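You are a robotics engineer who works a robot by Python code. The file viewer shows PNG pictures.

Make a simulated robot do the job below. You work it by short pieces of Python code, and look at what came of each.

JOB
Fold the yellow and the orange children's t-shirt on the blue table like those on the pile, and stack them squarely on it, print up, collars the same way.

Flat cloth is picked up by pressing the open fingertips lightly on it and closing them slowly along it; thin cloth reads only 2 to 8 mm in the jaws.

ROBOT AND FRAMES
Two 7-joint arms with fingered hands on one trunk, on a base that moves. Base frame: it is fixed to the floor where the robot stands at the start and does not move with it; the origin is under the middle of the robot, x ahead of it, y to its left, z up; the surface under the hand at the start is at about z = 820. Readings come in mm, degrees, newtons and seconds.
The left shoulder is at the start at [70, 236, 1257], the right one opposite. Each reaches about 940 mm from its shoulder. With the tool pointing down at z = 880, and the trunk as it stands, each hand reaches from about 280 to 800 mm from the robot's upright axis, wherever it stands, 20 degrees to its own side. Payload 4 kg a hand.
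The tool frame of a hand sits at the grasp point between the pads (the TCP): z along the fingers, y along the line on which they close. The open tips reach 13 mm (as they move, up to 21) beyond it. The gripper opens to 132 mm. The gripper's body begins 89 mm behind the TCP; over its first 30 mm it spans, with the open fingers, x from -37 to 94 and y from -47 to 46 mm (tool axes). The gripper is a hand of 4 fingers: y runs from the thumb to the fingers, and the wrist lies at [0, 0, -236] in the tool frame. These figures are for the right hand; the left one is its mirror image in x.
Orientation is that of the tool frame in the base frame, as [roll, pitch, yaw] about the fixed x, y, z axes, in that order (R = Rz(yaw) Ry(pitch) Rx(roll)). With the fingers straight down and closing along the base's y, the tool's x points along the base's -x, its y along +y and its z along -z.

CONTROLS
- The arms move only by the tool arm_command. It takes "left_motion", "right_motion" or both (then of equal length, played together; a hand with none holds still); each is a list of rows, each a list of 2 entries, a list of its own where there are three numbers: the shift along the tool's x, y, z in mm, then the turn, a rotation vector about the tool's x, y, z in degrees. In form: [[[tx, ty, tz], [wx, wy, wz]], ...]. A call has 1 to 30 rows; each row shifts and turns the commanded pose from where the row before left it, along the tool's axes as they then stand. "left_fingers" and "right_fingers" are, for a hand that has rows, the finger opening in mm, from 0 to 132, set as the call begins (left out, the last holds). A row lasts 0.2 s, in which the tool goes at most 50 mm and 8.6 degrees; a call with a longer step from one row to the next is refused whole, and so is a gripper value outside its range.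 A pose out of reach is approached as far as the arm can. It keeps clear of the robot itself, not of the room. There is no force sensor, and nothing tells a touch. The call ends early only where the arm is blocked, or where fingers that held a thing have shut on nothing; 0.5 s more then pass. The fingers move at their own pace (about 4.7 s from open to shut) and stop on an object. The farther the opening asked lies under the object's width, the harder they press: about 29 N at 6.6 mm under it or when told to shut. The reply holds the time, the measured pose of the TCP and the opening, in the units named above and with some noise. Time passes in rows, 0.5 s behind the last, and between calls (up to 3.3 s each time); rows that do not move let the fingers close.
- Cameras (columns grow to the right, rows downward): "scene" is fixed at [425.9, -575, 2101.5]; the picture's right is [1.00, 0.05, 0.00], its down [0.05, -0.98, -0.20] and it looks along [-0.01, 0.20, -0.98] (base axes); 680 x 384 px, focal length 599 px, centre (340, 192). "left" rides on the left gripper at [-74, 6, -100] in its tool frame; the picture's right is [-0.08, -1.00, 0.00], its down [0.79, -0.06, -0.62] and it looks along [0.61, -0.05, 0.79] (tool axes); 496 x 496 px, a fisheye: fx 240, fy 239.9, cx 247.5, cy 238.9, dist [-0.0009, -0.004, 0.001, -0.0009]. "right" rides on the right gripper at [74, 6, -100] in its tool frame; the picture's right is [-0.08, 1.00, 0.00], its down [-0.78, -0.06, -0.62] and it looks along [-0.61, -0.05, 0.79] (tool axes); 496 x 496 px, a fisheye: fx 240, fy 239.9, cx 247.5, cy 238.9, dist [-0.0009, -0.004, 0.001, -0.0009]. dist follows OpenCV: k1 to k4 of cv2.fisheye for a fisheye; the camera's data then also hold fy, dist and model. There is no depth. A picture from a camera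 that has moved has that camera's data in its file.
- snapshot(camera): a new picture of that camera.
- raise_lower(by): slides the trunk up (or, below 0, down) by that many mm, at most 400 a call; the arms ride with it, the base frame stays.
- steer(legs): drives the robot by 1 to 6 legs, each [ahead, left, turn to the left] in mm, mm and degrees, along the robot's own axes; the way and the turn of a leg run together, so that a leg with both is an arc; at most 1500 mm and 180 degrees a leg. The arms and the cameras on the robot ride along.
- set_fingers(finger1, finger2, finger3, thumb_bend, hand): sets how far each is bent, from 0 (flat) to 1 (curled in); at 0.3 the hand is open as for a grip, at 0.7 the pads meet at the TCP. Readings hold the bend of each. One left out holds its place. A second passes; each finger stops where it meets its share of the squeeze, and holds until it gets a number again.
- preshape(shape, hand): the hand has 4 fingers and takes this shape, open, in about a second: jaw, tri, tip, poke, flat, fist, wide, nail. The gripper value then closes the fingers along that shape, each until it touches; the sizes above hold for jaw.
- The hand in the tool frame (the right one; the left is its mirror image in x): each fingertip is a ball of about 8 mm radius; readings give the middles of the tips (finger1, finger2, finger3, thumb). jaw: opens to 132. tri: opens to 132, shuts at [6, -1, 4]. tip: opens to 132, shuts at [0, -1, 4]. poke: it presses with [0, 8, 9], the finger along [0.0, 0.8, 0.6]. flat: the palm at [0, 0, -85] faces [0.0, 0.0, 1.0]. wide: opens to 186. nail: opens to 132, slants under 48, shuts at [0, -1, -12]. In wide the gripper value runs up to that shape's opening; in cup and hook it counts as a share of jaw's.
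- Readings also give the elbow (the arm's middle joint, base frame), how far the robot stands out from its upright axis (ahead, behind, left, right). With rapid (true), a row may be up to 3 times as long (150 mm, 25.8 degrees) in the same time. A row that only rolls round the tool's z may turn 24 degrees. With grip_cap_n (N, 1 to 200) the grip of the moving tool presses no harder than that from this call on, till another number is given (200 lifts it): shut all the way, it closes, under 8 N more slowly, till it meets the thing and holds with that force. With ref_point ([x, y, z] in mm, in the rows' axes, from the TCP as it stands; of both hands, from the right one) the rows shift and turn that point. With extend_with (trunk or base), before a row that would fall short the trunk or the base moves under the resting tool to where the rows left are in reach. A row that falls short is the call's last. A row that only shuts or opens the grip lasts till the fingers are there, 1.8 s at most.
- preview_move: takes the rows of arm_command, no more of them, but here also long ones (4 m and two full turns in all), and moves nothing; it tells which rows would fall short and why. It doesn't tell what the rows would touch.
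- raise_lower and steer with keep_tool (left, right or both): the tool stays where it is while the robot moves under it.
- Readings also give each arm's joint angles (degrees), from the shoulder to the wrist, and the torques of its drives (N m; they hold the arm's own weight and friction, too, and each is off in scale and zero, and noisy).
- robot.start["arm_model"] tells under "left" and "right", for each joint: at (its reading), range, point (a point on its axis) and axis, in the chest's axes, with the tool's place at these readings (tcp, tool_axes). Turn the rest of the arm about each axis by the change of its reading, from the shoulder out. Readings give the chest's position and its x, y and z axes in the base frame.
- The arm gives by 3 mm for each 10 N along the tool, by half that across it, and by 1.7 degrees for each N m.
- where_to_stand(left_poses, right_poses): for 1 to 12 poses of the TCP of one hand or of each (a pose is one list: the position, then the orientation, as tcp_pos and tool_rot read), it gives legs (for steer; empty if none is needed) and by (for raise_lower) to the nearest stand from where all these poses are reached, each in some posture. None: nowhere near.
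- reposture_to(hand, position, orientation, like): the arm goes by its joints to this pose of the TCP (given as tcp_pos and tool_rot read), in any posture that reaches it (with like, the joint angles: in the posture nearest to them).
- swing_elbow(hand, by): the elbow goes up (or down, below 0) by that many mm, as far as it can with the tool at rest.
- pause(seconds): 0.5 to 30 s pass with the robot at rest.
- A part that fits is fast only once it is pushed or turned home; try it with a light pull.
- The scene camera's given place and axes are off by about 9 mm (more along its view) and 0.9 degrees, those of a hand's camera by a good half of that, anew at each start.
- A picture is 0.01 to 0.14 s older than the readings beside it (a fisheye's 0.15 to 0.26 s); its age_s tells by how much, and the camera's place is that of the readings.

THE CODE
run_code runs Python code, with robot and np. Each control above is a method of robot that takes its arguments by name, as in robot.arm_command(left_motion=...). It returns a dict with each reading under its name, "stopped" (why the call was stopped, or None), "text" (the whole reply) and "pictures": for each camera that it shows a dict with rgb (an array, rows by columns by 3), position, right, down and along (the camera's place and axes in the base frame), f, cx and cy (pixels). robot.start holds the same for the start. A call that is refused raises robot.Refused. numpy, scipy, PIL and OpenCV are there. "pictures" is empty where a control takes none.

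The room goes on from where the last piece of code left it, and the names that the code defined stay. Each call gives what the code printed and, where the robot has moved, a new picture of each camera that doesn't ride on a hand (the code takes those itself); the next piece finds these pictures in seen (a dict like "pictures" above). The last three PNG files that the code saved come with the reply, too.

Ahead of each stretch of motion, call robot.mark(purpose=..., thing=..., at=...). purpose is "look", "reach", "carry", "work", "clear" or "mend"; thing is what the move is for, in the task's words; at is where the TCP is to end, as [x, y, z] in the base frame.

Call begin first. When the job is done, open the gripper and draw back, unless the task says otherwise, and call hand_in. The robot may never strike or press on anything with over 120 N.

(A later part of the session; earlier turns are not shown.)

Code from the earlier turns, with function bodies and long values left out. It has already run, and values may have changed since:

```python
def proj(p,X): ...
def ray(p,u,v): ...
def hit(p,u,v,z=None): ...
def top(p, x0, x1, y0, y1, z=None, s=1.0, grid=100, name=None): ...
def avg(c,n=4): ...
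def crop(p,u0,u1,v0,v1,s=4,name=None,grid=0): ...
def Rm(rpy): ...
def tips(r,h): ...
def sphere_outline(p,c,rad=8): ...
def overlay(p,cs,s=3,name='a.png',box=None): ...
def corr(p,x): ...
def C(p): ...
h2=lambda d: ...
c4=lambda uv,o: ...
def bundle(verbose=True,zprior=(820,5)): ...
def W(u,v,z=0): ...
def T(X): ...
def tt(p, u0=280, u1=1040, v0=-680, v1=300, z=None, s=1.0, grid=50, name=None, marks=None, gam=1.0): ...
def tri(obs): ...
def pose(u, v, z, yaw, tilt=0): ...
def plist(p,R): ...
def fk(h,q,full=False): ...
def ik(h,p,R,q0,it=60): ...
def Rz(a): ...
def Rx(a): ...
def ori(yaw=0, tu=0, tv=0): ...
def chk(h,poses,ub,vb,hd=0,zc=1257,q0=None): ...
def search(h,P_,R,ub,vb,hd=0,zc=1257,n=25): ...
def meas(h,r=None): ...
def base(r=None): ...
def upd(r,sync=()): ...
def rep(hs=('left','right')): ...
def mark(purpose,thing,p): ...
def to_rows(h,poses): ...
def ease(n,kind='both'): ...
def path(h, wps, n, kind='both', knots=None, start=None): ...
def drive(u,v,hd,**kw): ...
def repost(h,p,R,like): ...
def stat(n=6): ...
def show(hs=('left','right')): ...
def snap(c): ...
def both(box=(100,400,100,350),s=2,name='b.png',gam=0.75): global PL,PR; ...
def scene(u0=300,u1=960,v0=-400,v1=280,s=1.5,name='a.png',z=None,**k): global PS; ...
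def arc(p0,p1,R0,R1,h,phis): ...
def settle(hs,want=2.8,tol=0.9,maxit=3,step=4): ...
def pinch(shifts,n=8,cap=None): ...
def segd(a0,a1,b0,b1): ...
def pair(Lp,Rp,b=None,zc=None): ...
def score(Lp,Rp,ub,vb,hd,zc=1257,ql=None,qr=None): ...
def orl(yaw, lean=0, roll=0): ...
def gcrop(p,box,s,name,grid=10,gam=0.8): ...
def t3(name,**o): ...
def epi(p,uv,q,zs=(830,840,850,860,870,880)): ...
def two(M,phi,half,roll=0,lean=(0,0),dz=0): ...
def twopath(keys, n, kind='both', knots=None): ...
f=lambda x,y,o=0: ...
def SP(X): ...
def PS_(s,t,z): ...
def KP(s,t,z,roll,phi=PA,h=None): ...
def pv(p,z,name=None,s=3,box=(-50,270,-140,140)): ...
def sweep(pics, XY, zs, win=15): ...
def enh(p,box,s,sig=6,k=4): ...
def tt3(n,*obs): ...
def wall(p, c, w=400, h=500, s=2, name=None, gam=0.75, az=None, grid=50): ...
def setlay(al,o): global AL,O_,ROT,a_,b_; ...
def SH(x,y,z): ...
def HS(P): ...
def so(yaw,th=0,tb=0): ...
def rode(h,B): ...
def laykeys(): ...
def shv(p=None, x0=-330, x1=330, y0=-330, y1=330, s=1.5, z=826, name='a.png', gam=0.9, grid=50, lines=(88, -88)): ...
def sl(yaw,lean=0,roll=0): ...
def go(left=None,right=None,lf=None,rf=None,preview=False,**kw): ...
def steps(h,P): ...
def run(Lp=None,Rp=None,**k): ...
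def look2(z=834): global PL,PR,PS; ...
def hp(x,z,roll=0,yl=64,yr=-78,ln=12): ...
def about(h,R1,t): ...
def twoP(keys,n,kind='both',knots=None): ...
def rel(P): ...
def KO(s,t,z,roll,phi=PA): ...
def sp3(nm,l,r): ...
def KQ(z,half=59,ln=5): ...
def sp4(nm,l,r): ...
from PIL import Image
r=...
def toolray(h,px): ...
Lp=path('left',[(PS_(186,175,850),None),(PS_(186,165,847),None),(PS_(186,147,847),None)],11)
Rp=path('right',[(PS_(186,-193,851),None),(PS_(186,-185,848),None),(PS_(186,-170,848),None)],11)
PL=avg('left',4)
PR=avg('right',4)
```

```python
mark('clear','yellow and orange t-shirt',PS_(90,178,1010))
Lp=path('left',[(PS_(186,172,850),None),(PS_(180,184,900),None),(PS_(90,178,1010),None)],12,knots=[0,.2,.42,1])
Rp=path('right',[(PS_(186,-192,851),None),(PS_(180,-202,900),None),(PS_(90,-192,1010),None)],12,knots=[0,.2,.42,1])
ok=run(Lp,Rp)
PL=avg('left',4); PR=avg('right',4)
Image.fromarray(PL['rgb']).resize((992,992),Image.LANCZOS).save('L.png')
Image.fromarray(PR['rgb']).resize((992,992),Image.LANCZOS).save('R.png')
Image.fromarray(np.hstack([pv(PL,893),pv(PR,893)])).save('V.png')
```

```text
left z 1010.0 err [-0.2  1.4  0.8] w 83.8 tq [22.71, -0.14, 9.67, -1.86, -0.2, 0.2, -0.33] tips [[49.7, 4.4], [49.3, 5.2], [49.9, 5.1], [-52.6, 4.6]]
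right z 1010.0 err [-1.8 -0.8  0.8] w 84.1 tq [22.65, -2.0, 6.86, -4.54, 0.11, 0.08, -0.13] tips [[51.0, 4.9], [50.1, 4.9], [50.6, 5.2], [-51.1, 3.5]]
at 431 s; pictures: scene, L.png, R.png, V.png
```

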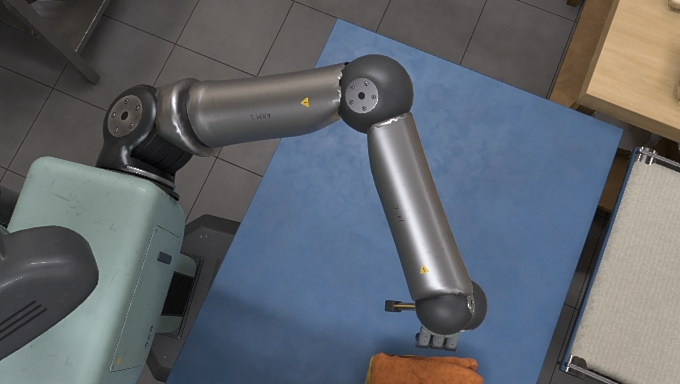

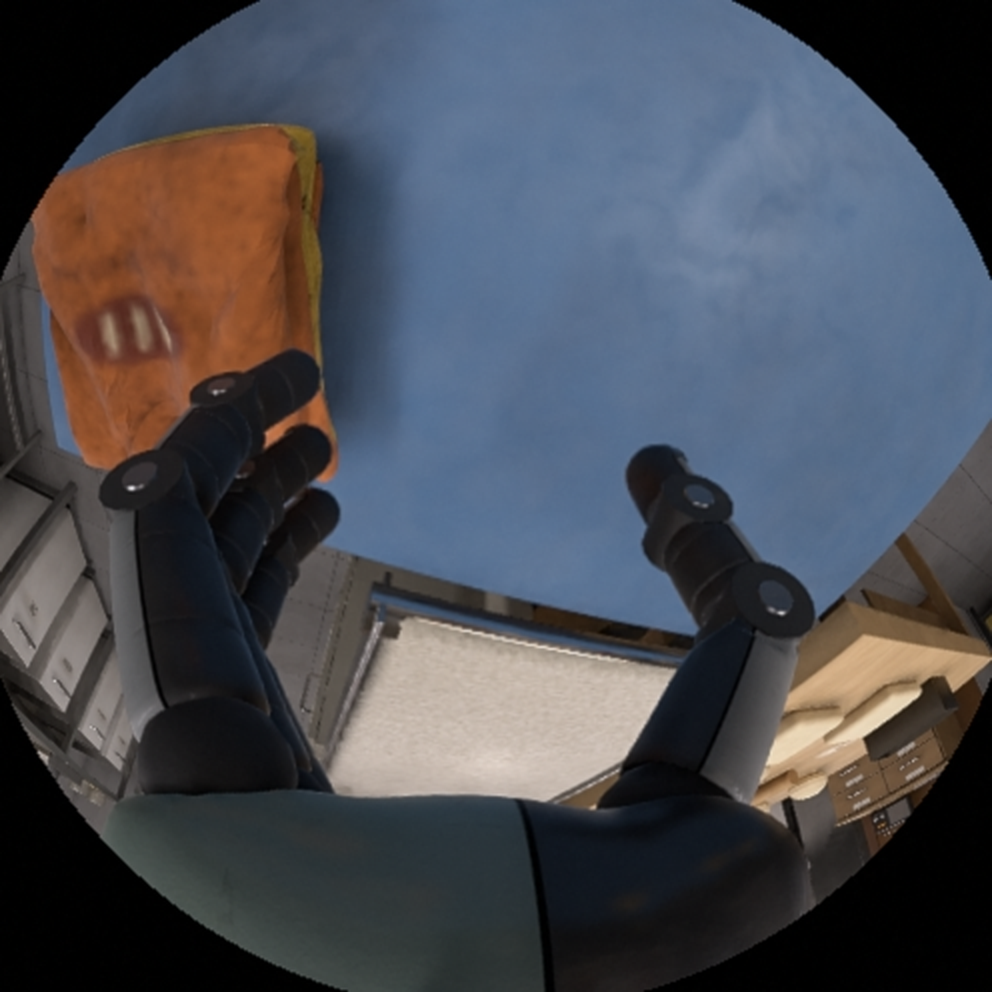

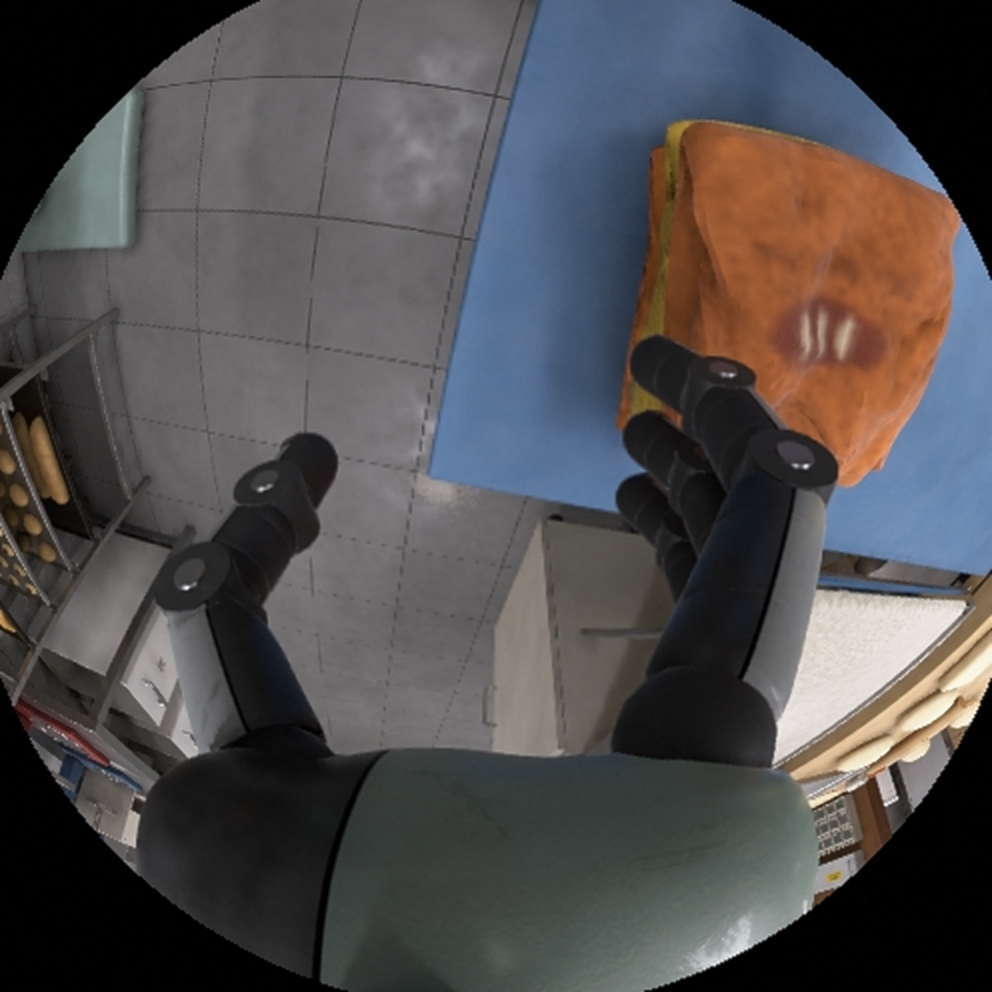

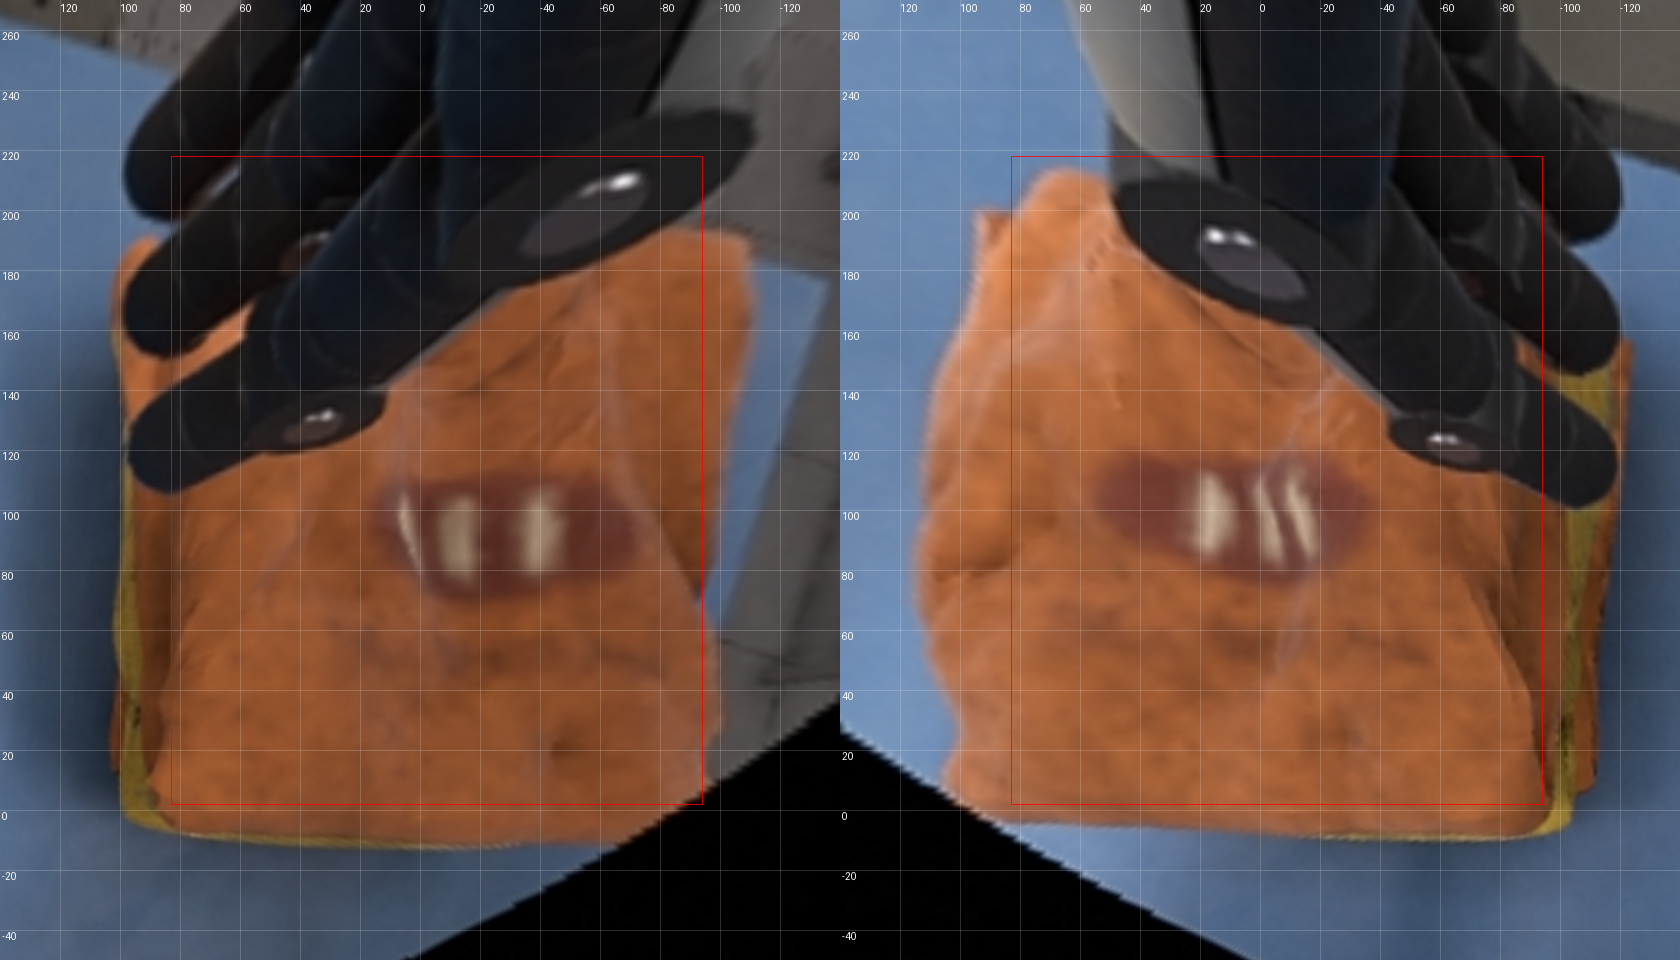

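```python
mark('clear','yellow and orange t-shirt',PS_(-20,125,1095))
Lp=path('left',[(PS_(-20,125,1095),None)],8)
Rp=path('right',[(PS_(-20,-138,1095),None)],8)
ok=run(Lp,Rp,lf=132,rf=132)
PL=avg('left',6); PR=avg('right',6)
Image.fromarray(PL['rgb']).resize((992,992),Image.LANCZOS).save('L.png')
Image.fromarray(PR['rgb']).resize((992,992),Image.LANCZOS).save('R.png')
Image.fromarray(np.hstack([pv(PL,895),pv(PR,895)])).save('V.png')
```

```text
left z 1095.0 err [0.2 1.  0.4] w 132.0 tq [17.87, 1.06, 9.53, -3.11, -0.25, 0.19, -0.31] tips [[73.3, 5.4], [74.2, 5.6], [74.2, 4.9], [-74.9, 3.3]]
right z 1095.0 err [0.  0.3 0.4] w 132.0 tq [17.43, -2.87, 6.94, -4.95, 0.08, -0.01, -0.11] tips [[74.1, 5.2], [73.9, 4.3], [74.1, 5.5], [-75.5, 3.1]]
at 434 s; pictures: scene, L.png, R.png, V.png
```

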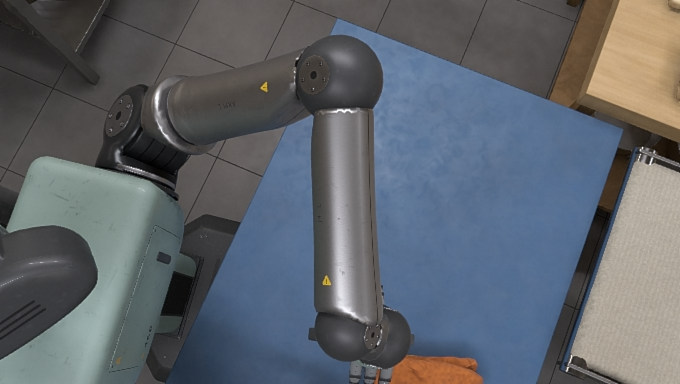

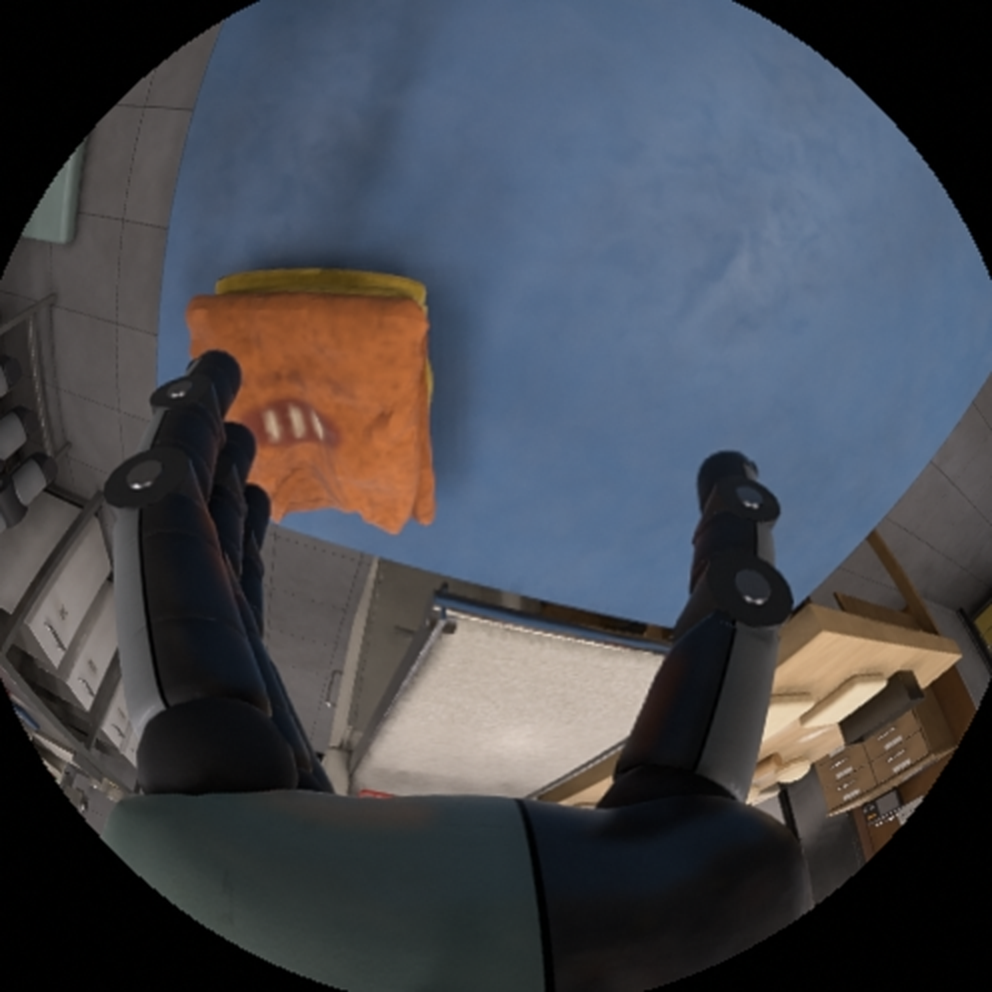

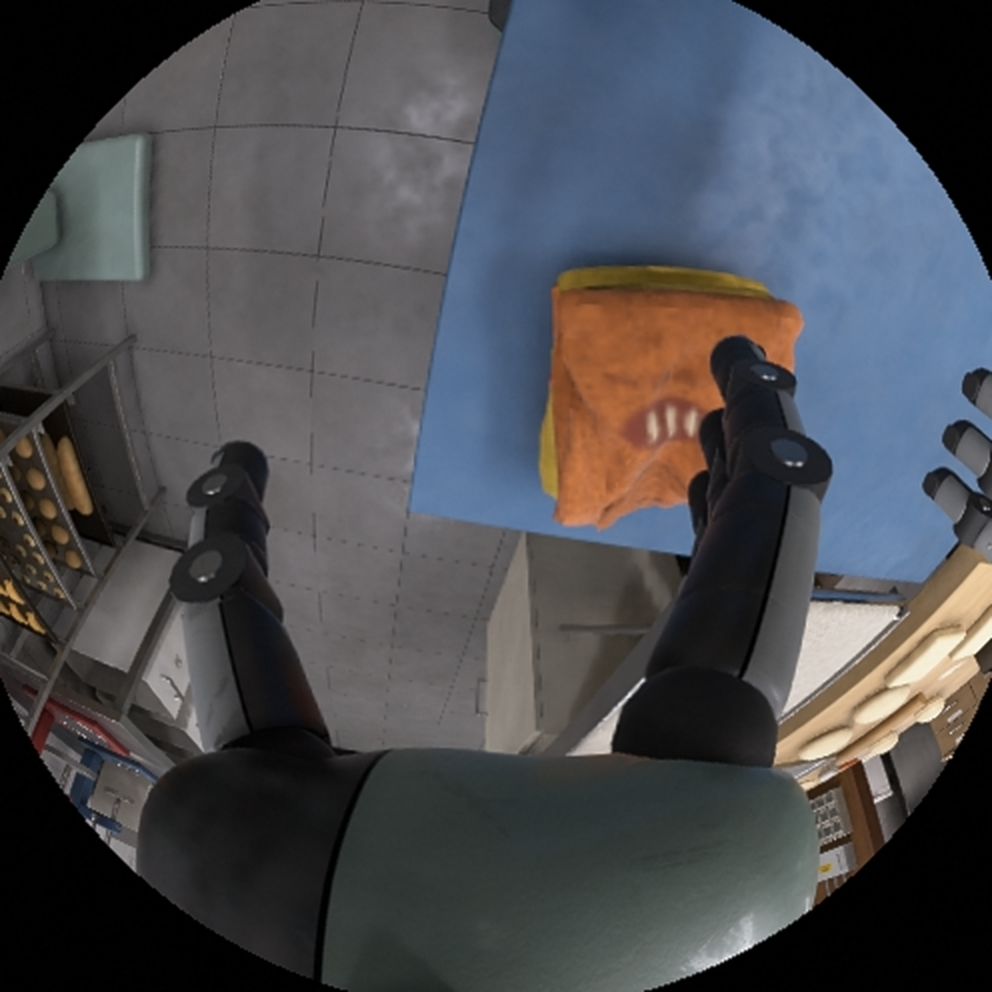

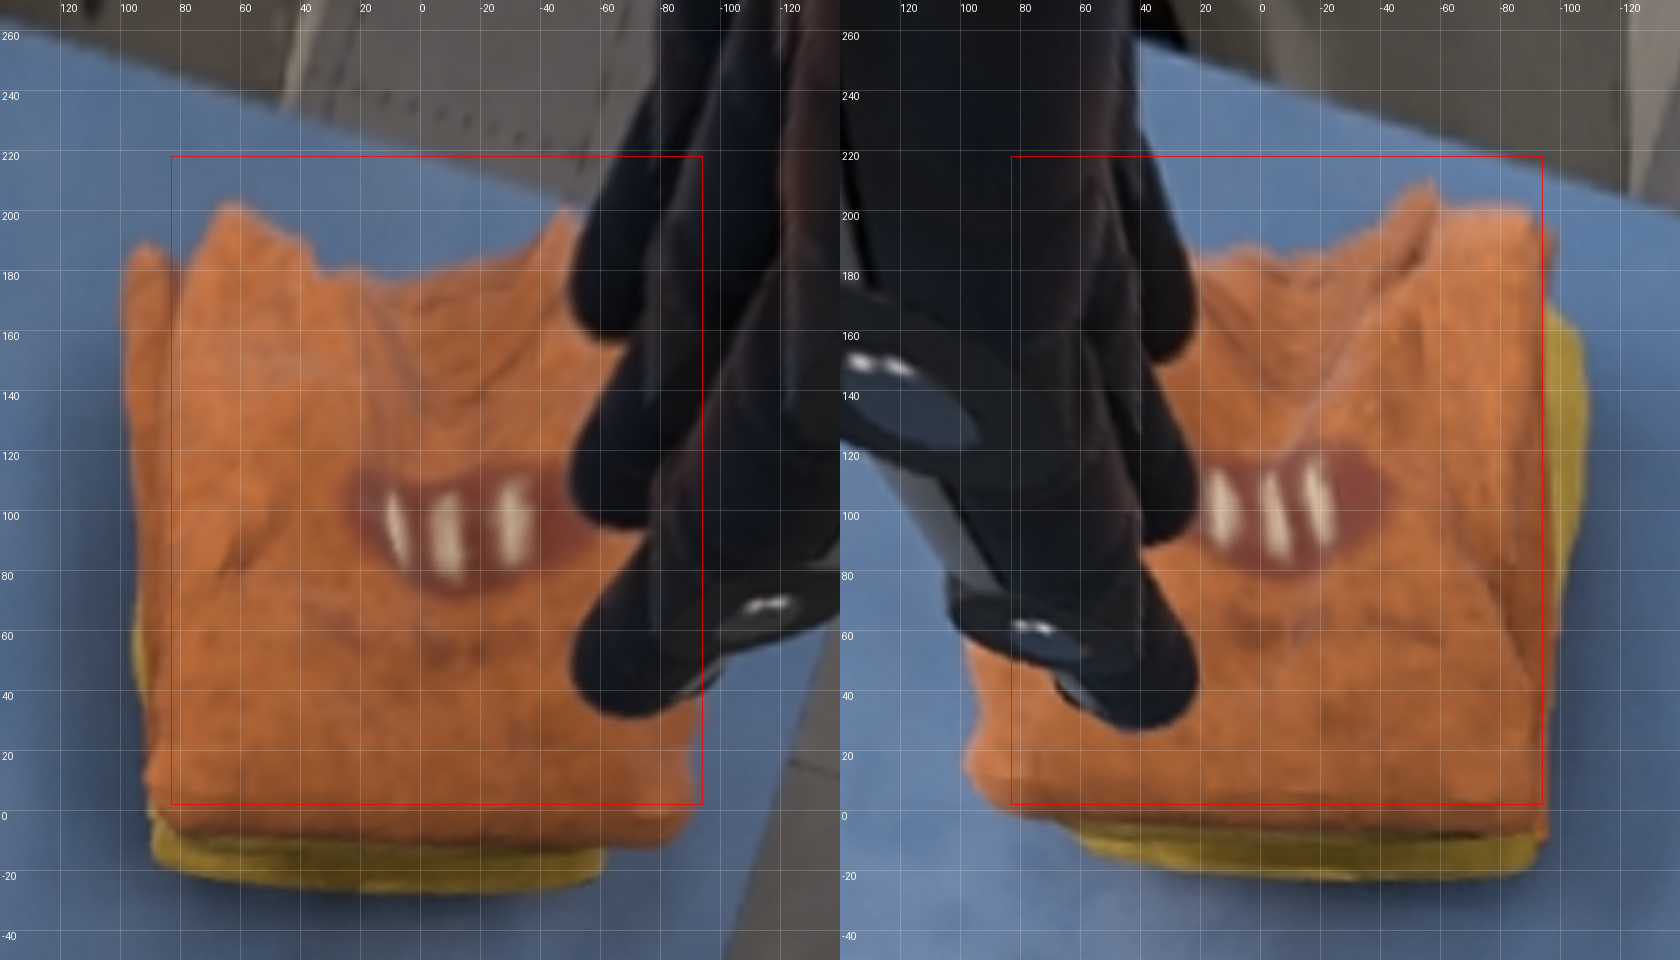

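Request:
hand_in()

```text
Handed in.
```

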